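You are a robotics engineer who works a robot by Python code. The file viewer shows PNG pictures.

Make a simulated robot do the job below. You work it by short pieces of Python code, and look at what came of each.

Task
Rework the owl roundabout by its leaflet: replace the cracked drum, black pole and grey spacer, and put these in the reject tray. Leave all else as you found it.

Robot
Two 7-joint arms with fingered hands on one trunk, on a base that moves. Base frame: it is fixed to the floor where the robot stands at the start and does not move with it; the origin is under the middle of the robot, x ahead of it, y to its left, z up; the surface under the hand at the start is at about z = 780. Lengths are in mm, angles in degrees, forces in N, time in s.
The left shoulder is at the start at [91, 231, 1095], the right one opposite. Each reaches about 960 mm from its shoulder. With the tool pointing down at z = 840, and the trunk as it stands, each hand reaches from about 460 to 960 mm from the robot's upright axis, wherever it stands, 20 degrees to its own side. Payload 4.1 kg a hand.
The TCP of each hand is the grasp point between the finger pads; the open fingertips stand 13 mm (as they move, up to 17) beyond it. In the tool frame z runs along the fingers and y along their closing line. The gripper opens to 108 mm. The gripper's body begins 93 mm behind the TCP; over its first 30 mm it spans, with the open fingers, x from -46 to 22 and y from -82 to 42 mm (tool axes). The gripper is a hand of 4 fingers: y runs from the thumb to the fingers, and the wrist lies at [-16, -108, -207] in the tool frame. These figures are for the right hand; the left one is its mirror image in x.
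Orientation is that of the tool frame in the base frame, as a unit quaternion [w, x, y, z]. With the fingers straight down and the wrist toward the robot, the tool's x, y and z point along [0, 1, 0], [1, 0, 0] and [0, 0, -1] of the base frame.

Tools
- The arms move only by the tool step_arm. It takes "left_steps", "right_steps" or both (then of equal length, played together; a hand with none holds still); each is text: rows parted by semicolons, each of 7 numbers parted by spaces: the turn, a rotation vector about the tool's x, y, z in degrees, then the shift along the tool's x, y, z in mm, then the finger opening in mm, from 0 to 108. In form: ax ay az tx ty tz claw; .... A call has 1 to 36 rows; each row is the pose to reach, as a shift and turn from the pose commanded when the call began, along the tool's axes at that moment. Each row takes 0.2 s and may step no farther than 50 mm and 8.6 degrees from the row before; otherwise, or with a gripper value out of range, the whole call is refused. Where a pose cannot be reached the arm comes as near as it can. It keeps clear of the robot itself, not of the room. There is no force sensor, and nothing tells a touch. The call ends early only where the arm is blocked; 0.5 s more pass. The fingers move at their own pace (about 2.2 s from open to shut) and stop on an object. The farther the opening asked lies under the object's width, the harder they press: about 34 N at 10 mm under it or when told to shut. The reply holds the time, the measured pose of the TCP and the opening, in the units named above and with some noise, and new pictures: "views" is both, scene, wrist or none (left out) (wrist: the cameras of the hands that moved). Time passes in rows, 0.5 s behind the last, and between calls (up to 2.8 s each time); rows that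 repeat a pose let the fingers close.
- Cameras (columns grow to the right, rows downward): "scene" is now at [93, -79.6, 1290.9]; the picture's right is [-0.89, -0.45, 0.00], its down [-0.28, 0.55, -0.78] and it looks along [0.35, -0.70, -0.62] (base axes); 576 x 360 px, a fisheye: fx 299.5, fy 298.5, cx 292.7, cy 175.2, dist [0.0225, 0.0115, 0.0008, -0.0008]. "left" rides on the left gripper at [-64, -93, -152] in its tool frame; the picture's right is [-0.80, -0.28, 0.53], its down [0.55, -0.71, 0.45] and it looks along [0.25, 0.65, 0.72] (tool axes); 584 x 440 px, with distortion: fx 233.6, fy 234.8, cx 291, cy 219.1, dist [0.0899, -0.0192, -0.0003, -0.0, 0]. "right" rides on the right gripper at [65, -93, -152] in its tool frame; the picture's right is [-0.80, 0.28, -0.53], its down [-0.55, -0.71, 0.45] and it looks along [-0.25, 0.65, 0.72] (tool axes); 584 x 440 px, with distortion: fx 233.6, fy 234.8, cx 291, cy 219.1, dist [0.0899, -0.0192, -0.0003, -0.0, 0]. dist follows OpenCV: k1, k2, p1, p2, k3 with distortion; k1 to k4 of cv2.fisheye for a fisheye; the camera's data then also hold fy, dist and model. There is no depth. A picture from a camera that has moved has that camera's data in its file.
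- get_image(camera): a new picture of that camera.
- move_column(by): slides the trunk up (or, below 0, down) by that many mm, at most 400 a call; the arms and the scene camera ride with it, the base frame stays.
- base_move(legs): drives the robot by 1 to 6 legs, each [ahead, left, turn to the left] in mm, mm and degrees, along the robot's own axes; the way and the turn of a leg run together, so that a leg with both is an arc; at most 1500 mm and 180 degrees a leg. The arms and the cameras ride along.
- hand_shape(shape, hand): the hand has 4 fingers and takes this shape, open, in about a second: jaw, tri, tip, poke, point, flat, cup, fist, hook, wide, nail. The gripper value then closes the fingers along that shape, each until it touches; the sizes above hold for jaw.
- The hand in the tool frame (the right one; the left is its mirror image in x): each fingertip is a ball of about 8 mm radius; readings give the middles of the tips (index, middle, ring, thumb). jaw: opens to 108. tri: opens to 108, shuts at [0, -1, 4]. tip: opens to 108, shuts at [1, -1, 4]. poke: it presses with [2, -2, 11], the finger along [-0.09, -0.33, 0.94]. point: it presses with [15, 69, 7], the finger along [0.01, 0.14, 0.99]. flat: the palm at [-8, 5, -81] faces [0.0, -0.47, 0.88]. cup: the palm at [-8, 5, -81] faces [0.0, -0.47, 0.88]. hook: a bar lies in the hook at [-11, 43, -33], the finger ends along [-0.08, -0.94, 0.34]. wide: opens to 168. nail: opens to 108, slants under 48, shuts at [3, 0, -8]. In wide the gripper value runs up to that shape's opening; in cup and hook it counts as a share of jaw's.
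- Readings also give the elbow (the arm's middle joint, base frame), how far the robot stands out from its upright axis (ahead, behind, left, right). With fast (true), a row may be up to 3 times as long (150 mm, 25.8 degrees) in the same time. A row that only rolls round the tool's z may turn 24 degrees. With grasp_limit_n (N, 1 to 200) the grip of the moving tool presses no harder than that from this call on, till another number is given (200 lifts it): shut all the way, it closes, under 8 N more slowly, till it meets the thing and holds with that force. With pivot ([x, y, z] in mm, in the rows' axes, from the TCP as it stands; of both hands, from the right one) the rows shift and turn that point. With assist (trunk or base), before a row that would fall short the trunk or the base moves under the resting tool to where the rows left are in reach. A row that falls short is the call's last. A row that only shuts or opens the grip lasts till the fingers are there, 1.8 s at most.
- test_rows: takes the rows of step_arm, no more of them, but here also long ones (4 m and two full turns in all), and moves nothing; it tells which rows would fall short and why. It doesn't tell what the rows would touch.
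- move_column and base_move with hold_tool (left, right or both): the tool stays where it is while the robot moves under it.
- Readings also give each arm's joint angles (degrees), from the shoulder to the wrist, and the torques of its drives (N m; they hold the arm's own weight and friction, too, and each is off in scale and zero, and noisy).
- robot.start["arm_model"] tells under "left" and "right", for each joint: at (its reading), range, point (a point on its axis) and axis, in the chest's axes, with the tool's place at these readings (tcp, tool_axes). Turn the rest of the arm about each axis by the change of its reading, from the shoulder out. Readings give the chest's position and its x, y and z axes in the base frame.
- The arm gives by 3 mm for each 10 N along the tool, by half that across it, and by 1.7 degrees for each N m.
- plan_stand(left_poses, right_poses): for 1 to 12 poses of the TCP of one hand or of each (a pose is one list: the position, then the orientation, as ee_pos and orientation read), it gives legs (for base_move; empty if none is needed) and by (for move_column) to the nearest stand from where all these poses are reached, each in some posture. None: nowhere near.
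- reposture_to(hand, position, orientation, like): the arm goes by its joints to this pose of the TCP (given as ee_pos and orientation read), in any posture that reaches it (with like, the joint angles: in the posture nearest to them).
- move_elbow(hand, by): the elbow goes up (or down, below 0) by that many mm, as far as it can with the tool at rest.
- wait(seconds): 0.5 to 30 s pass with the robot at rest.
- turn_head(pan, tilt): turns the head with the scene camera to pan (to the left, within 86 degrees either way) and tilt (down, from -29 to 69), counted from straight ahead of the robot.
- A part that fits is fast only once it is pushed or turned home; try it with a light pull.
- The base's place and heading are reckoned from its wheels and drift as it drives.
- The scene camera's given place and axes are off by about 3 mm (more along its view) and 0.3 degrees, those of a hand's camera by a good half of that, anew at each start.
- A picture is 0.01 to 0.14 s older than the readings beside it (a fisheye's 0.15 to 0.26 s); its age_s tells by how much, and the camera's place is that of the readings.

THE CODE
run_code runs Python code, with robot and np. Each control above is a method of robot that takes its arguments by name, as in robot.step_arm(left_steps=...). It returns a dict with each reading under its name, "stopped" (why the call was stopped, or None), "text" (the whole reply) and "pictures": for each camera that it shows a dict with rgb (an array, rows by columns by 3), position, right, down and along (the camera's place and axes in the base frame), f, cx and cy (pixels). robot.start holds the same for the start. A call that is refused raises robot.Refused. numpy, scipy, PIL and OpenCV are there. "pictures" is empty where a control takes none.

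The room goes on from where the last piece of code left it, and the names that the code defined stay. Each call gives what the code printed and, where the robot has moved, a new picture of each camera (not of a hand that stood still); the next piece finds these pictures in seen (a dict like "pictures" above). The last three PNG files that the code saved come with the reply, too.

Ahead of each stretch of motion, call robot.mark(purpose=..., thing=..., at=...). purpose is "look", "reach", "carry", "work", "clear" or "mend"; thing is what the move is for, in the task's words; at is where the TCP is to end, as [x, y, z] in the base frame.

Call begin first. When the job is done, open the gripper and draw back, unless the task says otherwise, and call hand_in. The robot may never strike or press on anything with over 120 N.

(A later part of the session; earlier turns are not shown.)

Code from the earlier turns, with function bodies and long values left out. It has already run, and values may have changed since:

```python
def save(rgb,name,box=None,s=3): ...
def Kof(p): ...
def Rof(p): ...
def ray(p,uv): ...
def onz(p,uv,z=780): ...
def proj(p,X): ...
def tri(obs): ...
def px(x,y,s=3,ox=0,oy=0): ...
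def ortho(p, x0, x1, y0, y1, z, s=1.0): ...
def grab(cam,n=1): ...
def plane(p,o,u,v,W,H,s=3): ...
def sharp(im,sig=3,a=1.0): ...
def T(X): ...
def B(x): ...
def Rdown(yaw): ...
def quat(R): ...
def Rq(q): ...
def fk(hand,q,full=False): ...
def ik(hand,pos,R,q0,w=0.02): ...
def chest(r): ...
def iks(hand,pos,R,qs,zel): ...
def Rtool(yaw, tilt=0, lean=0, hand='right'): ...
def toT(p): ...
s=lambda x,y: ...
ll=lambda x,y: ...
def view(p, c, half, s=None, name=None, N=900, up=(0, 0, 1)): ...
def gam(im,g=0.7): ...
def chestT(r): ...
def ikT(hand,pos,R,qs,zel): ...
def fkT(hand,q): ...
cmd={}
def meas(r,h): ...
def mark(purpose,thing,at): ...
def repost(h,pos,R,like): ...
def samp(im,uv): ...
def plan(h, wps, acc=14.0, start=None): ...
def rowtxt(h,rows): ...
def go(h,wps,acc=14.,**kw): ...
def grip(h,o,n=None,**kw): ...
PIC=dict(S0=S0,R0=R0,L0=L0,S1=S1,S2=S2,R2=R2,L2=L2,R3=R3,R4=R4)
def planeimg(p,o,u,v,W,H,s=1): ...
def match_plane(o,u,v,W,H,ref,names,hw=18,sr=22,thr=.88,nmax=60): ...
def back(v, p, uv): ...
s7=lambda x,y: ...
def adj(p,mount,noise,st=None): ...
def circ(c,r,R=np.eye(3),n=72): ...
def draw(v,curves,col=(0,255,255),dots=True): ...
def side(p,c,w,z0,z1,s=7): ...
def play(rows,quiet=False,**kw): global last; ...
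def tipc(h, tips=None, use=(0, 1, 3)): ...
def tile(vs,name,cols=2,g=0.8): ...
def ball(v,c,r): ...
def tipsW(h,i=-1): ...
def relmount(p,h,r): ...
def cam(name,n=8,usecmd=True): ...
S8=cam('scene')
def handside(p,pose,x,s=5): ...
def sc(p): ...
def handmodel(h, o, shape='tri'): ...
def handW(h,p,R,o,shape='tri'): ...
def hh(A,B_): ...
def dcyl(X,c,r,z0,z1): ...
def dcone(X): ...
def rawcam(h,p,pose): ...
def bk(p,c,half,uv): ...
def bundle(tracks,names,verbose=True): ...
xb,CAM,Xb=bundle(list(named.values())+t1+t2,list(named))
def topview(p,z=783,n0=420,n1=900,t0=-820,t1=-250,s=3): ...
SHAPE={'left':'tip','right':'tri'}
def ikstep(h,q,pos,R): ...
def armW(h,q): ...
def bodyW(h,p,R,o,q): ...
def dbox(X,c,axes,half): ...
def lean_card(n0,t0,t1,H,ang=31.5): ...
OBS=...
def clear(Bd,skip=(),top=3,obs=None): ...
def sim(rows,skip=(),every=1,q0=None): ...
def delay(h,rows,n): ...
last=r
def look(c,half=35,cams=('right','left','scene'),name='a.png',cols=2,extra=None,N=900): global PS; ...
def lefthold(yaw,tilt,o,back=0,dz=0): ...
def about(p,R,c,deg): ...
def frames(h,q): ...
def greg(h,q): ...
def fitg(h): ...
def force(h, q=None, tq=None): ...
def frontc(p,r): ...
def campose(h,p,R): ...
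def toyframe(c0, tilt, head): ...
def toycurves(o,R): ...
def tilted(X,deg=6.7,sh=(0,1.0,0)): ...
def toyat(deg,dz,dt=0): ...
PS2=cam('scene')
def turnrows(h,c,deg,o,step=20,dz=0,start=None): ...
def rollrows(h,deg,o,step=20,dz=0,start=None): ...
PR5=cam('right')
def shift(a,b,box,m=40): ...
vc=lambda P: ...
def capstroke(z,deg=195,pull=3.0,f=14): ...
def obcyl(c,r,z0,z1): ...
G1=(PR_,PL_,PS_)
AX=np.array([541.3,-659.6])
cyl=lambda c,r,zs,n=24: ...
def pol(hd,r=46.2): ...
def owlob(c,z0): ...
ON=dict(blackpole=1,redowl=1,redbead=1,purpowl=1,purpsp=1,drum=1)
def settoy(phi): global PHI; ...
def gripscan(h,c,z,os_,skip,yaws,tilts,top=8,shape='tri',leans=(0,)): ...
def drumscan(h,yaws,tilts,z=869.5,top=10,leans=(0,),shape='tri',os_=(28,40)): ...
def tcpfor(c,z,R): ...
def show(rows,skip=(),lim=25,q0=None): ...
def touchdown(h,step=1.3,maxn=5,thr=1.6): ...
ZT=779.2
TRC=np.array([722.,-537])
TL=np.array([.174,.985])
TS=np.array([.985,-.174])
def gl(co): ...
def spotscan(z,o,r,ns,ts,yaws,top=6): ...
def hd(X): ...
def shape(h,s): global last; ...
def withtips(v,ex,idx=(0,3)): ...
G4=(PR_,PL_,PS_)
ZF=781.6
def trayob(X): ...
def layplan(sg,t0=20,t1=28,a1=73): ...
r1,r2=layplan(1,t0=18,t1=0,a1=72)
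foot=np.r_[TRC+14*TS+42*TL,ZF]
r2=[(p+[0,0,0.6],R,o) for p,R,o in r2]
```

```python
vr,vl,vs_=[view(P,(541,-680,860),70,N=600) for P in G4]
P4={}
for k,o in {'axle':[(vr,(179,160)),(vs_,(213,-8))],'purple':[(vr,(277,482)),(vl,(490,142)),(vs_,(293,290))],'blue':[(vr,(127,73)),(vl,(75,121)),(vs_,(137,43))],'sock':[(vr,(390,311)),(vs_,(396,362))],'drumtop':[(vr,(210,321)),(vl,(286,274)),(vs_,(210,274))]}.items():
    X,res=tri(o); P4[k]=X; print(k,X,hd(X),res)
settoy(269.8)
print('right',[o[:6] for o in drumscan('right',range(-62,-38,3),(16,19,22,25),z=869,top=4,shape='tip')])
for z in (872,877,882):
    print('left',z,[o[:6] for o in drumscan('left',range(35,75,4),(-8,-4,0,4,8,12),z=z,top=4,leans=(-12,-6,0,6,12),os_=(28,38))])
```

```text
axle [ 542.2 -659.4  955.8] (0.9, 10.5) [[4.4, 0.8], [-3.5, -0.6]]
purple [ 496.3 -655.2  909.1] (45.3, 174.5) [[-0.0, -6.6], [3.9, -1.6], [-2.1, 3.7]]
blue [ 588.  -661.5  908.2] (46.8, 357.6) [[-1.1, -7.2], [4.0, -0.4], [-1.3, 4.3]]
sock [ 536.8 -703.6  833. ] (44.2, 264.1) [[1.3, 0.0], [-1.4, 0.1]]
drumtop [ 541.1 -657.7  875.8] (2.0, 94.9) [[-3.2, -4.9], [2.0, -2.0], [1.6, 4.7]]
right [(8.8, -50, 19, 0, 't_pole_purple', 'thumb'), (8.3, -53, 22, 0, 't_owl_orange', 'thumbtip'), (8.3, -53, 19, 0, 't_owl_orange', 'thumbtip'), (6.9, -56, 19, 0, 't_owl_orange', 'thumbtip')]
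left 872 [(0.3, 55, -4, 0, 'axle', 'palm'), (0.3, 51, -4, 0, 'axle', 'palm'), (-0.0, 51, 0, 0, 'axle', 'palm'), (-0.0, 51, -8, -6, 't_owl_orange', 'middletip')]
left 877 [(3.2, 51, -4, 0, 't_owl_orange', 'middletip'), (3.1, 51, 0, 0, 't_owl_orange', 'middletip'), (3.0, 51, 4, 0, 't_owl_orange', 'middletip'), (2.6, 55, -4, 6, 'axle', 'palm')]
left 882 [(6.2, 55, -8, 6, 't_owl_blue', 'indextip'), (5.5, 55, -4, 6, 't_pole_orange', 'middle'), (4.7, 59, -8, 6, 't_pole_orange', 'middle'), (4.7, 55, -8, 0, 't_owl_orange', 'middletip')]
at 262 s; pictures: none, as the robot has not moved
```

```python
settoy(266.5)
OBS['w_drum']=obcyl((797.9,-1.9),17,780,820); OBS['w_teal']=obcyl((846.3,-11.1),8,780,808)
OBS['cup1']=obcyl((720,-50),25,780,812); OBS['cup2']=obcyl((720,-100),25,780,812)
RD=Rtool(-54,20.5); pD=np.array([*AX,868.5])-RD@[0.8,0,3.6]
p0=cmd['right'][0]
rr=plan('right',[dict(p=p0+[0,0,150],R=Rtool(-18,3),v=45,b=70,o=42),dict(p=(600,-640,1020),R=Rtool(-42,14),v=45,b=50),dict(p=(*pD[:2],1005),R=RD,v=40,b=25),dict(p=(*pD[:2],925),v=28,b=10),dict(p=pD,v=14)])
DRT=TRC-28*TL-16*TS; pk=np.array([*DRT,ZF+33.5])-RD@[0.8,0,3.6]
r3=plan('right',[dict(p=pD+[0,0,160],v=22,b=15),dict(p=(650,-595,1020),v=42,b=60),dict(p=(*pk[:2],930),v=42,b=50),dict(p=pk+[0,0,10],v=28,b=2),dict(p=pk+[0,0,1.5],v=6)],start=(pD,RD))
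q_=show({'right':rr},skip=('table','tray'))
show({'right':[(p,R,30) for p,R,o in r3]+[(pk,RD,44)]},q0={'right':q_['right']},skip=('table','t_drum'))
SHAPE['left']='tri'
for yaw in (15,30,45,55):
    RW=Rtool(yaw,0,hand='left'); pW=np.array([797.9,-1.9,819.])
    rl=plan('left',[dict(p=(720,-80,960),R=Rtool(yaw*.7,15,hand='left'),v=42,b=70,o=50),dict(p=pW+[0,0,70],R=RW,v=40,b=20),dict(p=pW,v=15)])
    print(yaw); show({'left':rl},lim=40)
SHAPE['left']='tip'
```

```text
rows 19 arm-arm (212.8, 'indextip', 'camera', 0)
  right [('t_drum', 3.2, 'thumbtip', 17), ('t_owl_orange', 10.0, 'thumbtip', 18), ('t_pole_purple', 10.2, 'thumb', 18), ('t_owl_blue', 11.5, 'indextip', 17), ('axle', 12.0, 'middle', 14), ('t_pole_orange', 21.0, 'thumbtip', 15), ('t_sp_blue', 21.2, 'indextip', 18), ('t_pole_blue', 22.5, 'indextip', 15), ] q [  93.8   63.9 -114.   136.5   40.3  -82.3  165.5] elb [ 328.8 -917.9 1218.2]
rows 22 arm-arm (207.2, 'indextip', 'camera', 21)
  right [('tray', 3.6, 'thumbtip', 21), ('t_pole_purple', 8.9, 'thumb', 0), ('axle', 9.9, 'thumbtip', 0), ('t_owl_orange', 12.3, 'thumbtip', 0), ('t_owl_blue', 13.1, 'indextip', 0), ('t_pole_orange', 21.9, 'thumbtip', 0), ('t_pole_blue', 24.1, 'indextip', 0), ] q [  91.6   39.5 -110.9   99.1   49.9  -70.9  156.6] elb [ 410.7 -786.2 1168.5]
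15
ik miss left 2 4.7 [ 121.6   64.3 -147.    95.3 -141.9  -20.7  -48.3]
ik miss left 3 25.4 [ 123.8   61.5 -147.    93.  -153.2  -16.6  -35.6]
ik miss left 4 56.4 [ 125.5   57.8 -147.    90.8 -164.   -13.5  -21.7]
ik miss left 5 133.7 [ 127.5   52.  -147.    86.8 -164.   -13.8  -16.1]
ik miss left 6 203.5 [ 127.8   46.7 -147.    82.5 -164.   -15.1  -11.2]
ik miss left 7 259.7 [ 126.1   42.2 -147.    77.2 -164.   -17.2   -7.1]
ik miss left 8 298.9 [ 122.7   38.7 -147.    71.  -164.   -20.    -3.7]
ik miss left 9 324.0 [ 119.6   36.5 -147.    65.3 -164.   -22.8   -1. ]
ik miss left 10 334.9 [ 116.7   35.  -147.    60.9 -164.   -24.6    0.8]
ik miss left 11 330.3 [ 113.9   34.2 -147.    58.4 -164.   -24.2    1.2]
ik miss left 12 322.6 [ 112.    33.6 -147.    57.3 -164.   -23.3    1.3]
ik miss left 13 315.5 [ 110.1   33.1 -147.    56.2 -164.   -22.5    1.2]
ik miss left 14 308.4 [ 108.2   32.6 -147.    54.9 -164.   -21.7    1.3]
ik miss left 15 305.0 [ 107.2   32.3 -147.    54.2 -164.   -21.4    1.4]
rows 16 arm-arm (216.6, 'indextip', 'camera', 0)
  left [('w_teal', 3.6, 'indextip', 15), ('w_drum', 7.2, 'thumbtip', 15), ('owlcard', 7.9, 'middle', 14), ('cup1', 25.3, 'thumbtip', 15), ('table', 27.8, 'thumbtip', 15)] q [ 107.2   32.3 -147.    54.2 -164.   -21.4    1.4] elb [ 410.2 -154.8 1244.6]
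30
ik miss left 2 2.4 [ 121.5   65.  -147.    97.  -138.7  -19.5  -50.2]
ik miss left 3 25.3 [ 124.2   62.5 -147.    95.8 -147.9  -14.2  -38. ]
ik miss left 4 60.4 [ 126.7   58.7 -147.    94.9 -159.4   -9.8  -23. ]
ik miss left 5 127.8 [ 129.6   53.2 -147.    93.4 -164.    -7.9  -11.4]
ik miss left 6 214.0 [ 132.4   46.9 -147.    91.5 -164.    -8.3   -4.3]
ik miss left 7 296.5 [ 133.6   40.9 -147.    89.1 -164.   -10.2    2.5]
ik miss left 8 365.0 [ 132.8   35.9 -147.    85.6 -164.   -13.5    8.7]
ik miss left 9 415.8 [ 130.6   32.4 -147.    81.1 -164.   -17.9   14. ]
ik miss left 10 448.3 [ 128.4   30.4 -147.    76.7 -164.   -22.2   18.2]
ik miss left 11 463.7 [ 125.9   29.3 -147.    72.8 -164.   -25.2   21. ]
ik miss left 12 461.6 [ 123.3   28.8 -147.    70.3 -164.   -25.6   22.1]
ik miss left 13 455.7 [ 121.4   28.4 -147.    68.8 -164.   -25.    22.6]
ik miss left 14 450.7 [ 119.5   27.9 -147.    67.7 -164.   -24.3   23. ]
ik miss left 15 446.1 [ 117.7   27.4 -147.    66.6 -164.   -23.5   23.3]
ik miss left 16 443.8 [ 116.8   27.1 -147.    65.8 -164.   -23.4   23.7]
rows 17 arm-arm (184.5, 'j6', 'camera', 16)
  left [('owlcard', -1.8, 'middle', 16), ('w_drum', 7.2, 'thumbtip', 16), ('w_teal', 9.2, 'indextip', 16), ('cup1', 21.9, 'thumbtip', 16), ('table', 27.8, 'thumbtip', 16)] q [ 116.8   27.1 -147.    65.8 -164.   -23.4   23.7] elb [ 395.1 -206.6 1297. ]
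45
ik miss left 3 23.0 [ 124.3   63.4 -147.    97.7 -143.3  -12.7  -40.8]
ik miss left 4 59.9 [ 127.3   59.6 -147.    97.4 -152.9   -7.6  -26.4]
ik miss left 5 125.3 [ 130.7   54.  -147.    97.1 -159.3   -4.6  -13.5]
ik miss left 6 205.9 [ 134.3   47.6 -147.    97.  -162.8   -3.4   -3. ]
ik miss left 7 288.9 [ 137.4   41.  -147.    97.  -164.    -3.8    6.5]
ik miss left 8 369.5 [ 138.9   34.6 -147.    96.  -164.    -6.7   14.8]
ik miss left 9 441.7 [ 138.5   29.1 -147.    93.5 -164.   -11.8   22.8]
ik miss left 10 496.4 [ 136.5   25.4 -147.    89.5 -164.   -18.4   30. ]
ik miss left 11 531.1 [ 134.2   23.8 -147.    85.  -164.   -25.1   35.8]
ik miss left 12 548.3 [ 131.7   23.3 -147.    80.3 -164.   -30.3   39.6]
ik miss left 13 548.1 [ 129.    23.3 -147.    76.9 -164.   -32.3   41.4]
ik miss left 14 543.0 [ 126.9   23.2 -147.    74.8 -164.   -32.5   42.2]
ik miss left 15 539.0 [ 125.    22.9 -147.    73.3 -164.   -32.1   42.8]
ik miss left 16 535.8 [ 123.3   22.5 -147.    72.  -164.   -31.6   43.4]
ik miss left 17 533.9 [ 122.3   22.4 -147.    71.  -164.   -31.6   44. ]
rows 18 arm-arm (151.3, 'j6', 'camera', 17)
  left [('owlcard', -6.5, 'middle', 17), ('w_drum', 7.2, 'thumbtip', 17), ('w_teal', 17.2, 'indextip', 17), ('cup1', 22.5, 'thumbtip', 17), ('table', 27.8, 'thumbtip', 17)] q [ 122.3   22.4 -147.    71.  -164.   -31.6   44. ] elb [ 380.5 -247.5 1322.6]
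55
ik miss left 3 25.2 [ 124.7   63.5 -147.    98.6 -141.7  -11.   -40.7]
ik miss left 4 67.8 [ 128.    59.3 -147.    98.6 -150.3   -5.7  -26.2]
ik miss left 5 141.1 [ 132.    53.2 -147.    98.6 -154.8   -2.8  -14.1]
ik miss left 6 227.4 [ 136.1   46.2 -147.    99.  -156.9   -1.9   -3.7]
ik miss left 7 313.3 [ 139.7   39.1 -147.    99.9 -158.8   -2.4    6.3]
ik miss left 8 390.1 [ 141.7   32.2 -147.   100.2 -162.1   -4.5   16.8]
ik miss left 9 457.0 [ 141.6   26.1 -147.    98.8 -164.    -9.    27.8]
ik miss left 10 518.7 [ 139.6   21.6 -147.    94.7 -164.   -17.5   37.6]
ik miss left 11 559.8 [ 136.9   19.9 -147.    89.2 -164.   -26.9   45.5]
ik miss left 12 580.6 [ 133.9   19.9 -147.    83.1 -164.   -35.1   50.9]
ik miss left 13 582.8 [ 130.5   20.5 -147.    77.6 -164.   -39.5   53.5]
ik miss left 14 576.3 [ 127.9   21.  -147.    74.  -164.   -40.8   54.5]
ik miss left 15 571.0 [ 125.7   21.1 -147.    71.6 -164.   -41.    55.1]
ik miss left 16 567.0 [ 123.8   20.9 -147.    69.8 -164.   -40.7   55.8]
ik miss left 17 564.2 [ 122.5   20.9 -147.    68.4 -164.   -40.9   56.4]
rows 18 arm-arm (146.3, 'j6', 'j6', 12)
  left [('owlcard', -5.6, 'middle', 17), ('w_drum', 7.2, 'thumbtip', 17), ('w_teal', 23.0, 'indextip', 17), ('cup1', 25.1, 'thumbtip', 17), ('table', 27.8, 'thumbtip', 17)] q [ 122.5   20.9 -147.    68.4 -164.   -40.9   56.4] elb [ 379.9 -257.7 1321.3]
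at 262 s; pictures: none, as the robot has not moved
```

```python
OBS['p_black']=lambda X: np.hypot(np.hypot(np.maximum(np.abs((X[:,:2]-TRC)@TL)-44,0),(X[:,:2]-TRC)@TS-14),X[:,2]-785)-3.5-X[:,3]
mark('reach','the cracked drum',pD)
rr=plan('right',[dict(p=p0+[0,0,150],R=Rtool(-18,3),v=45,b=70,o=43),dict(p=(600,-640,1020),R=Rtool(-42,14),v=45,b=50),dict(p=(*pD[:2],1005),R=RD,v=40,b=25),dict(p=(*pD[:2],925),v=28,b=10),dict(p=pD+[0,0,22],v=14)])
rr=[(p,R,o if p[2]>835 else 14) for p,R,o in rr]
play({'right':rr},grasp_limit_n=8); print(force('right'))
PR_=cam('right',12); PL_=cam('left',12); PS_=cam('scene',12)
tips=[cmd['right'][0]+cmd['right'][1]@np.array(t) for t in last['right_fingertips']]
ex=cyl(AX,17,(875,))+cyl(pol(176.5),3.3,(908,),8)+cyl(pol(356.5),3.3,(908,),8)+cyl(pol(86.5),3.3,(908,),8)
tile([withtips(view(P,(*AX,890),70,N=900),ex) for P in (PR_,PL_,PS_)],'a.png',2)
```

```text
right rows 18 cmd [ 539.7 -660.8  893.6] err [ 0.9 -1.1  0.8] [-0.13, 0.08, -0.2] open 39.7 tips [[-0.5, 29.0, 4.1], [-10.2, -4.1, -50.9], [-26.8, -8.5, -60.5], [-1.9, -29.8, 2.9]] 
   q [96.2, 65.2, -113.1, 137.4, 43.2, -82.5, 164.0] tq [17.01, 3.37, 6.88, -0.93, -1.53, -0.69, 0.03] elb [ 317.1 -920.9 1234.4] t 266.3
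([-0.8, -0.4, 1.1], [1.1, 0.4, 1.0])
at 266 s; pictures: scene, right, a.png
```

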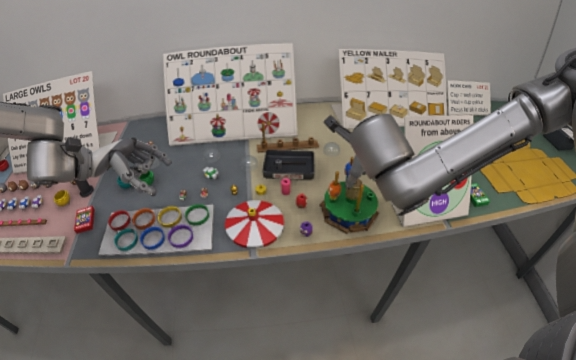

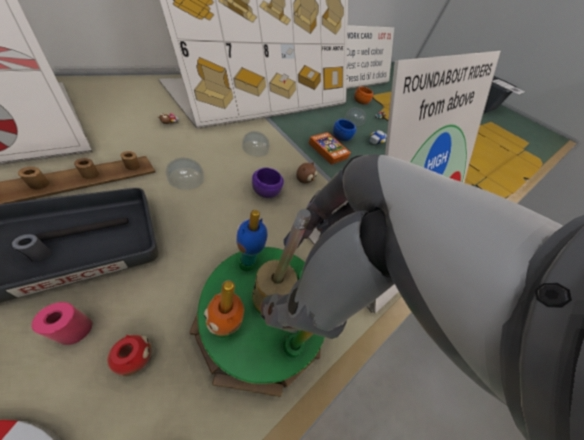

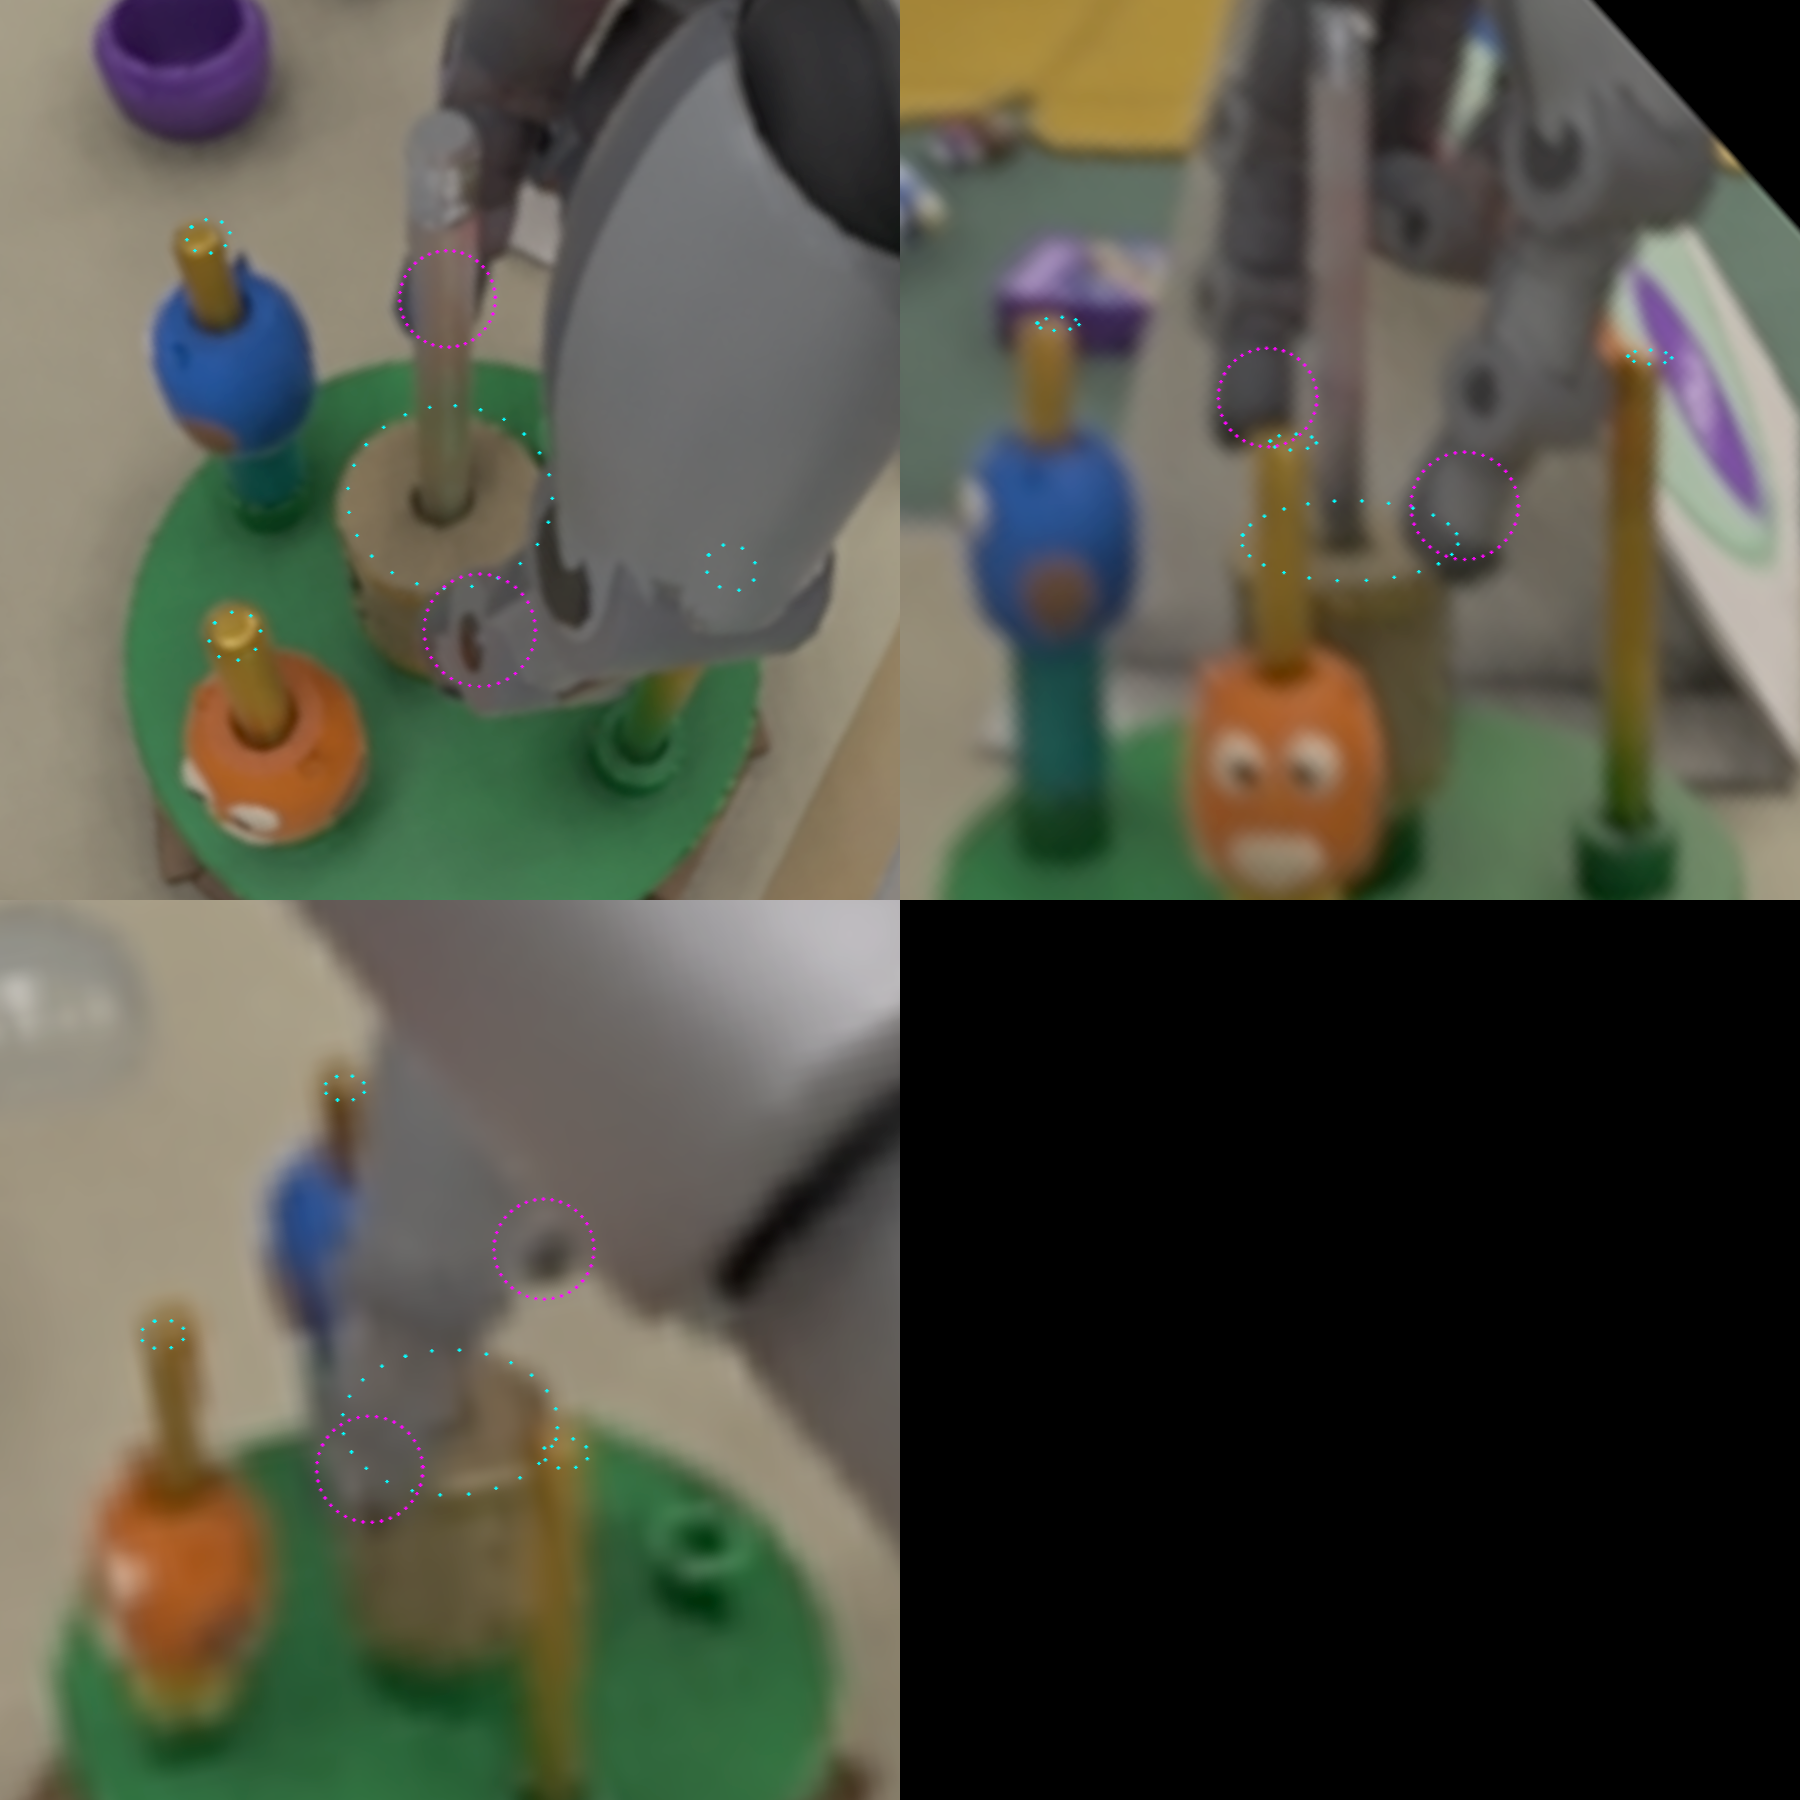

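```python
pD=pD+[0.9,0.9,0]
go('right',[dict(p=pD,v=10)],acc=5); print(force('right'))
grip('right',0,8); print(force('right'))
ON['drum']=0; settoy(266.5)
mark('carry','the cracked drum, to the reject tray',pk)
go('right',[dict(p=pD+[0,0,30],v=12)],acc=5); print(force('right'))
look((*AX,880),75,cols=3,N=600)
```

```text
right rows 5 cmd [ 540.6 -659.9  871.6] err [-0.5  0.2  0.9] [-0.14, 0.08, -0.09] open 39.7 tips [[-0.5, 29.0, 4.1], [-10.2, -4.1, -50.9], [-26.8, -8.5, -60.5], [-1.9, -29.8, 2.9]] 
   q [90.9, 64.3, -110.3, 136.4, 40.4, -84.3, 163.6] tq [17.61, 4.48, 6.92, -0.45, -1.6, -0.75, 0.08] elb [ 325.3 -924.3 1207.7] t 267.5
([-0.3, 0.0, 0.4], [1.1, 0.4, 1.0])
right rows 1 cmd [ 540.6 -659.9  871.6] err [-0.9  0.3  1.1] [-0.02, 0.13, -0.18] open 28.9 tips [[0.5, 21.6, 3.3], [-9.5, -3.8, -56.1], [-26.6, -7.8, -64.5], [-1.3, -22.8, 2.5]] 
   q [90.9, 64.3, -110.4, 136.4, 40.3, -84.3, 163.7] tq [17.51, 4.7, 7.57, -1.43, -1.68, -0.88, 0.12] elb [ 325.3 -924.3 1207.7] t 268.8
([-2.4, 0.5, 1.0], [1.1, 0.4, 1.0])
right rows 5 cmd [ 540.6 -659.9  901.6] err [ 0.3 -0.3 -0.9] [-0.02, 0.13, -0.18] open 28.9 tips [[0.5, 21.6, 3.3], [-8.4, -2.8, -64.5], [-26.4, -3.7, -71.2], [-0.8, -23.0, 2.5]] 
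   q [93.6, 66.1, -108.1, 137.7, 44.4, -85.1, 161.5] tq [18.26, 4.06, 7.78, -1.75, -1.87, -0.79, 0.11] elb [ 316.5 -926.  1225.8] t 270.3
([-2.2, -0.1, -0.2], [1.1, 0.4, 0.9])
at 270 s; pictures: scene, right, a.png
```

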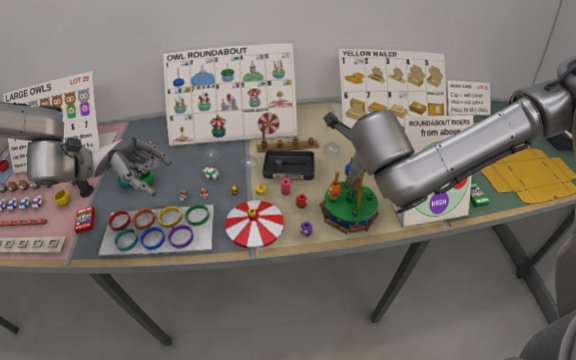

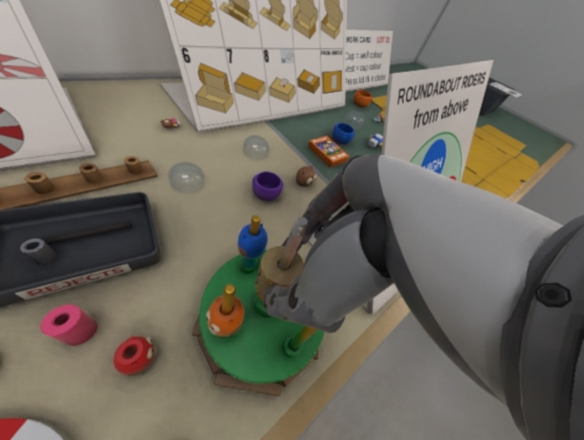

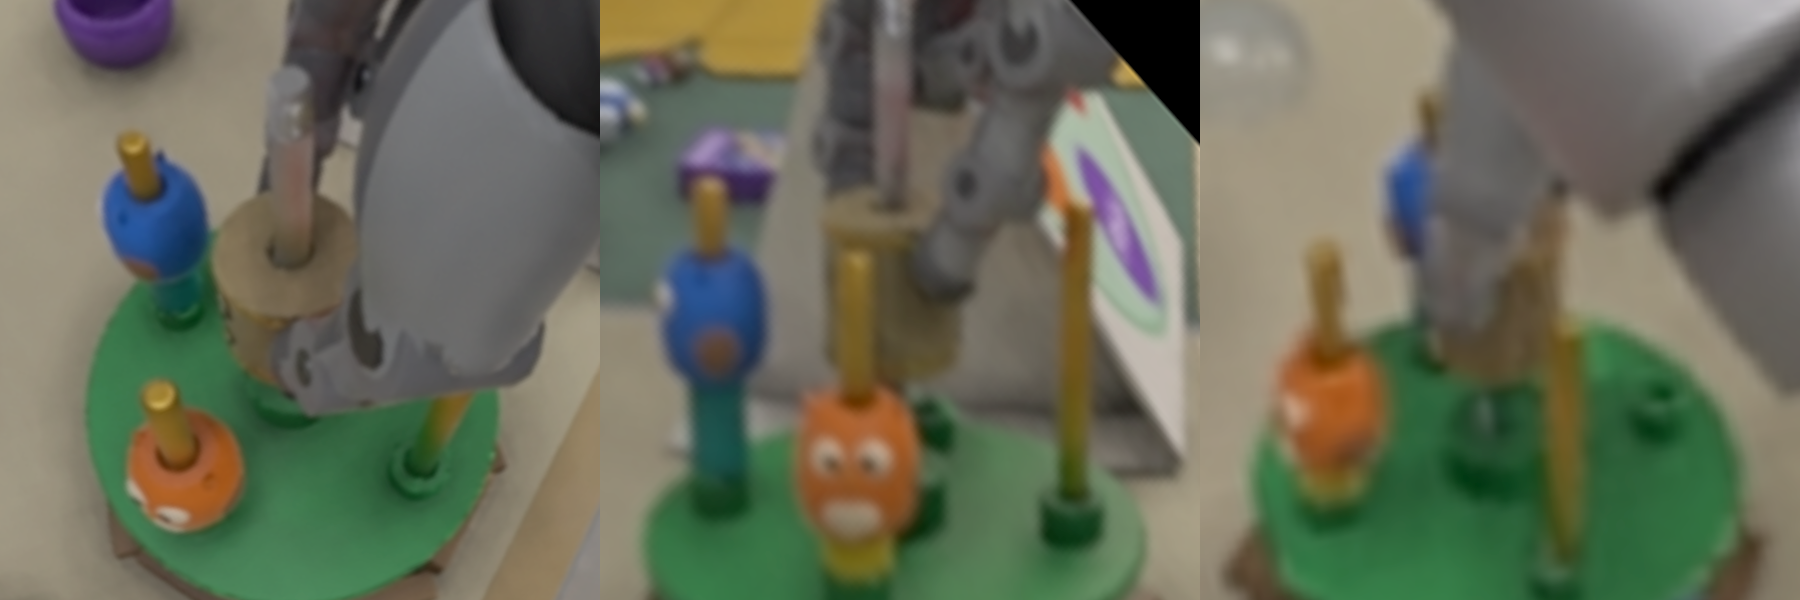

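```python
r3=plan('right',[dict(p=pD+[-1,0,160],v=22,b=15),dict(p=(650,-595,1020),v=42,b=60),dict(p=(*pk[:2],930),v=42,b=50),dict(p=pk+[0,0,10],v=28,b=2),dict(p=pk+[0,0,1.0],v=6)])
play({'right':r3}); print(force('right'))
PR_=cam('right',12); PL_=cam('left',12); PS_=cam('scene',12); G5=(PR_,PL_,PS_)
tile([draw(view(P,(*TRC,800),85,N=600),cyl(DRT,17,(ZF,))) for P in (PR_,PL_,PS_)]+[view(P,(*AX,870),80,N=600) for P in (PR_,PL_,PS_)],'a.png',3)
```

```text
right rows 20 cmd [ 699.7 -563.   819.2] err [1.5 3.  0.4] [-0.13, 0.08, -0.2] open 30.7 tips [[0.3, 21.9, 3.8], [-8.4, -2.8, -64.5], [-26.4, -3.7, -71.2], [-1.1, -21.7, 3.6]] 
   q [89.2, 40.0, -107.5, 98.7, 48.7, -73.2, 154.7] tq [22.12, 5.97, 7.18, -2.41, -1.16, -0.64, -0.03] elb [ 406.8 -789.9 1160.2] t 275.6
([-0.8, 0.3, 2.8], [1.2, 0.4, 0.9])
at 276 s; pictures: scene, right, a.png
```

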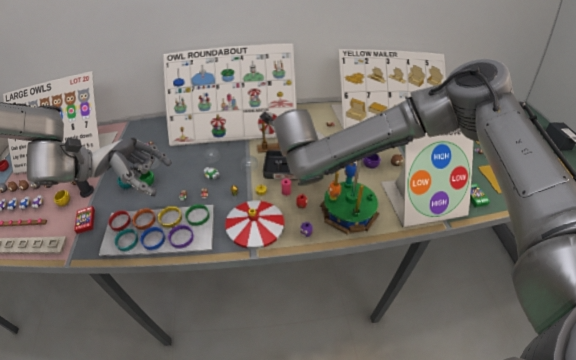

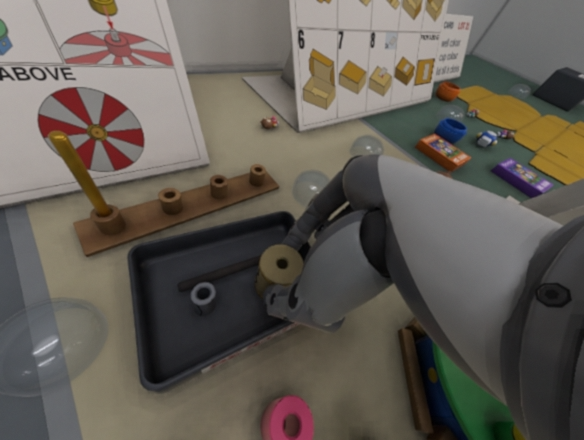

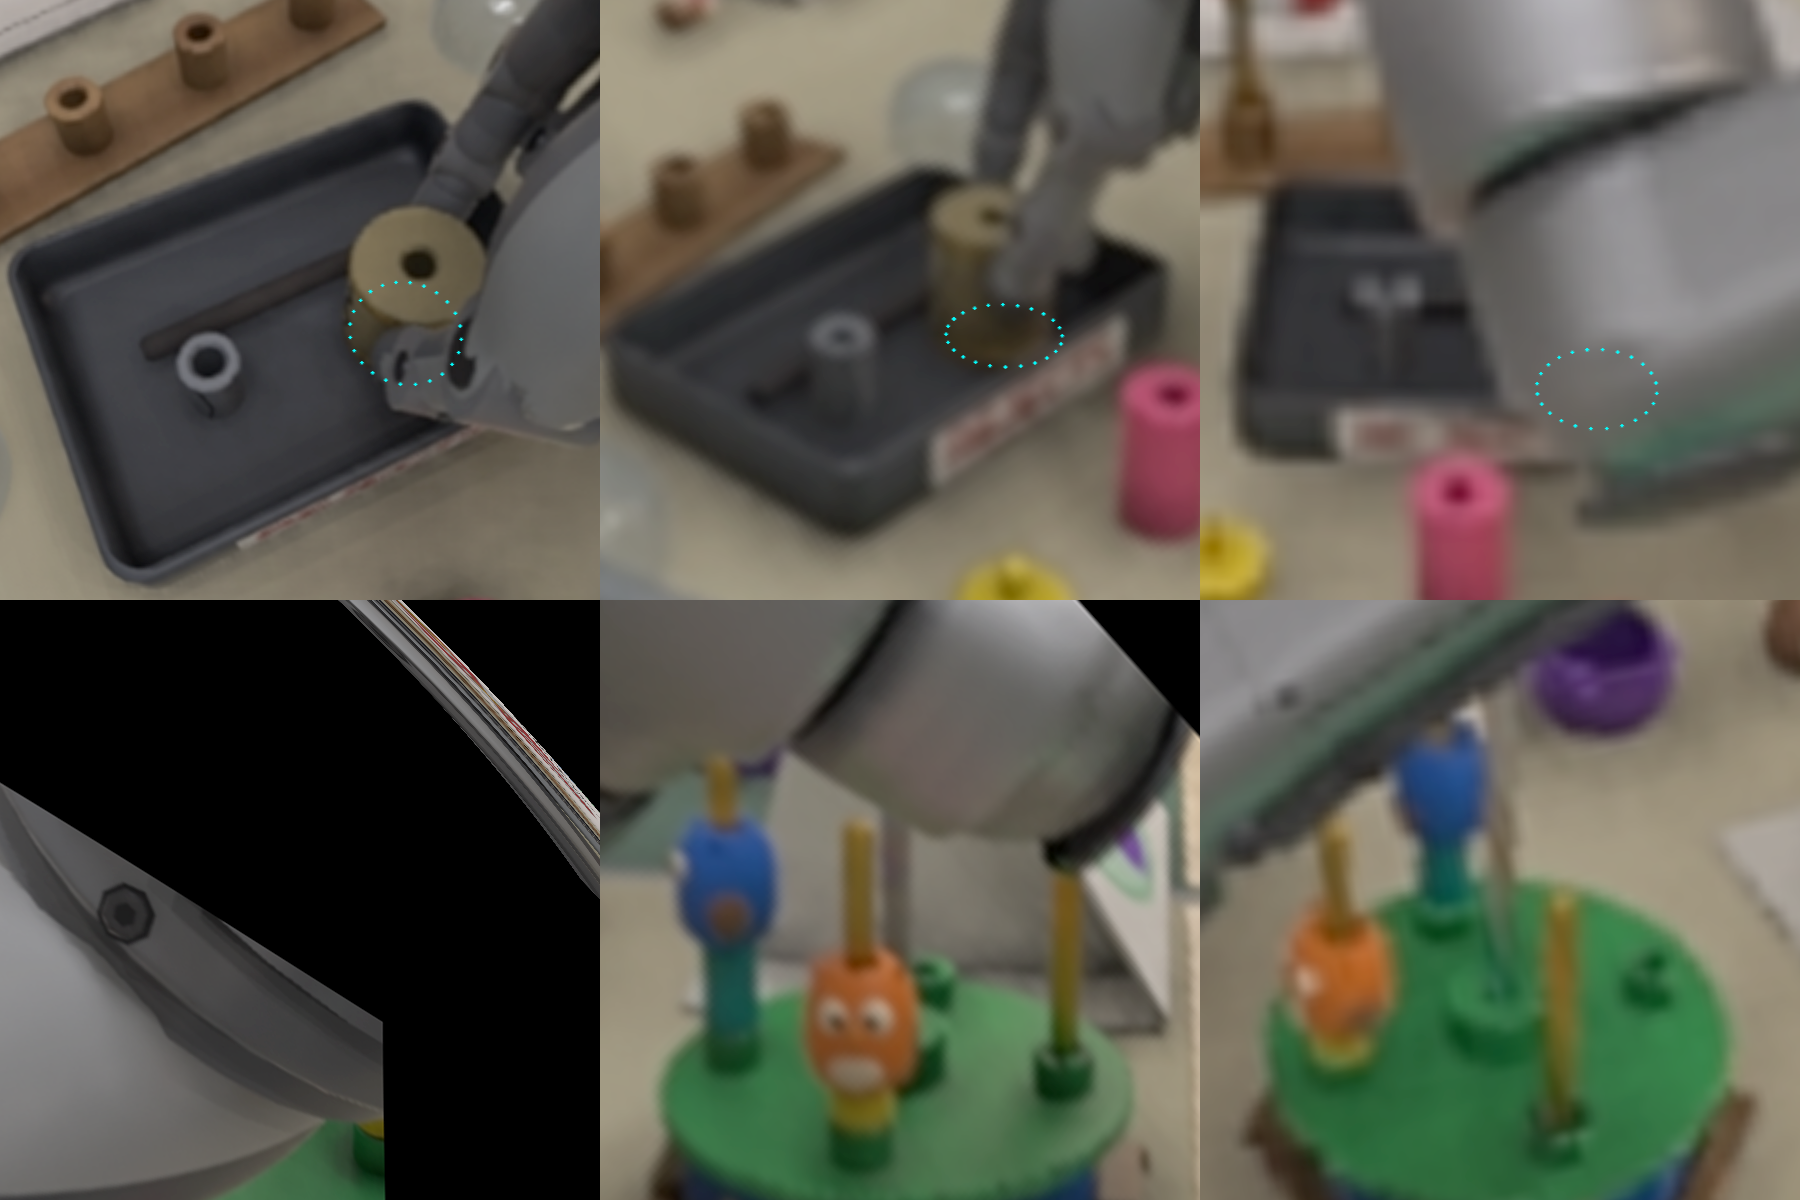

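```python
mark('clear','the cracked drum',cmd['right'][0]+[0,0,80])
grip('right',46,quiet=True); print(force('right'))
OBS['p_drum']=obcyl(DRT+[1,1],17,780,822)
f=OBS['owlcard']; print([c_.cell_contents for c_ in f.__closure__])
print({k:type(v) for k,v in PIC.items()} if isinstance(PIC,dict) else len(PIC)); print(list(CAM.keys()))
PS_=cam('scene',24)
tile([view(PS_,(790,0,830),150),view(G4[0],(790,0,830),150)],'a.png',2)
```

```text
([-0.5, 0.1, 0.2], [1.2, 0.4, 0.9])
[200, 790, 38, 330, array([0.5, 0. , 0.9])]
{'S0': <class 'dict'>, 'R0': <class 'dict'>, 'L0': <class 'dict'>, 'S1': <class 'dict'>, 'S2': <class 'dict'>, 'R2': <class 'dict'>, 'L2': <class 'dict'>, 'R3': <class 'dict'>, 'R4': <class 'dict'>, 'L16': <class 'dict'>, 'R16': <class 'dict'>}
['S0', 'R0', 'L0', 'S1', 'S2', 'R2', 'L2', 'R3', 'R4', 'L16', 'R16']
at 277 s; pictures: scene, right, a.png
```

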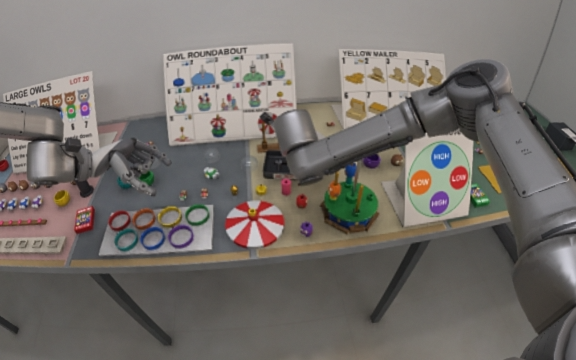

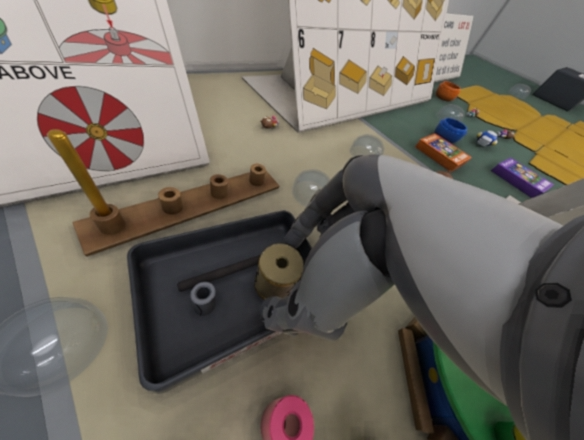

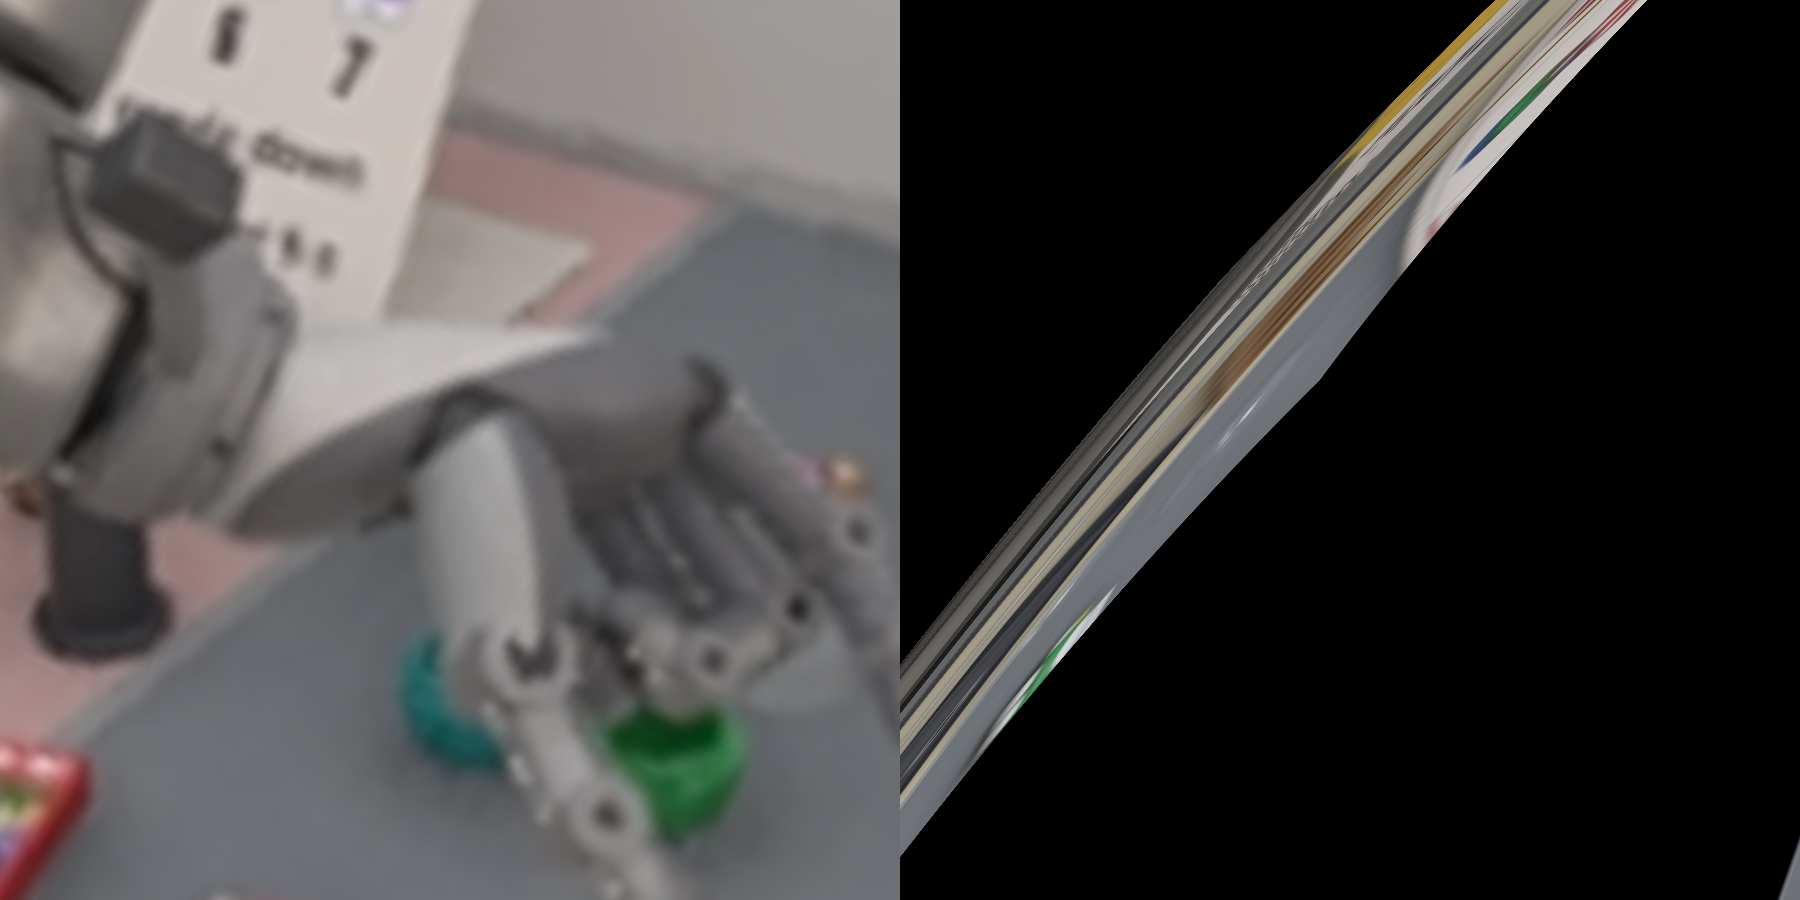

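```python
vs=[view(sc(S8),(790,0,850),150),view(PS2,(790,0,850),150),view(PR3 if 'PR3' in globals() else PR5,(790,0,850),150),view(G1[0],(790,0,850),150)]
for k in ('L0','L2'):
    print(k,CAM[k]['position'] if isinstance(CAM[k],dict) else CAM[k])
vs=[vs[0],vs[1],view(CAM['L0'],(790,0,850),150),view(CAM['L2'],(790,0,850),150)]
cardpts=[np.linspace([790,38,ZT],[790+104,38,ZT+170],20)]
tile([draw(v,cardpts+cyl((797.9,-1.9),17,(820,))+cyl((846.3,-11.1),8,(808,),12)) for v in vs],'a.png',2)
```

```text
L0 [ 544.9   18.3 1226.4]
L2 [ 518.3 -157.6 1275.4]
at 277 s; pictures: a.png
```

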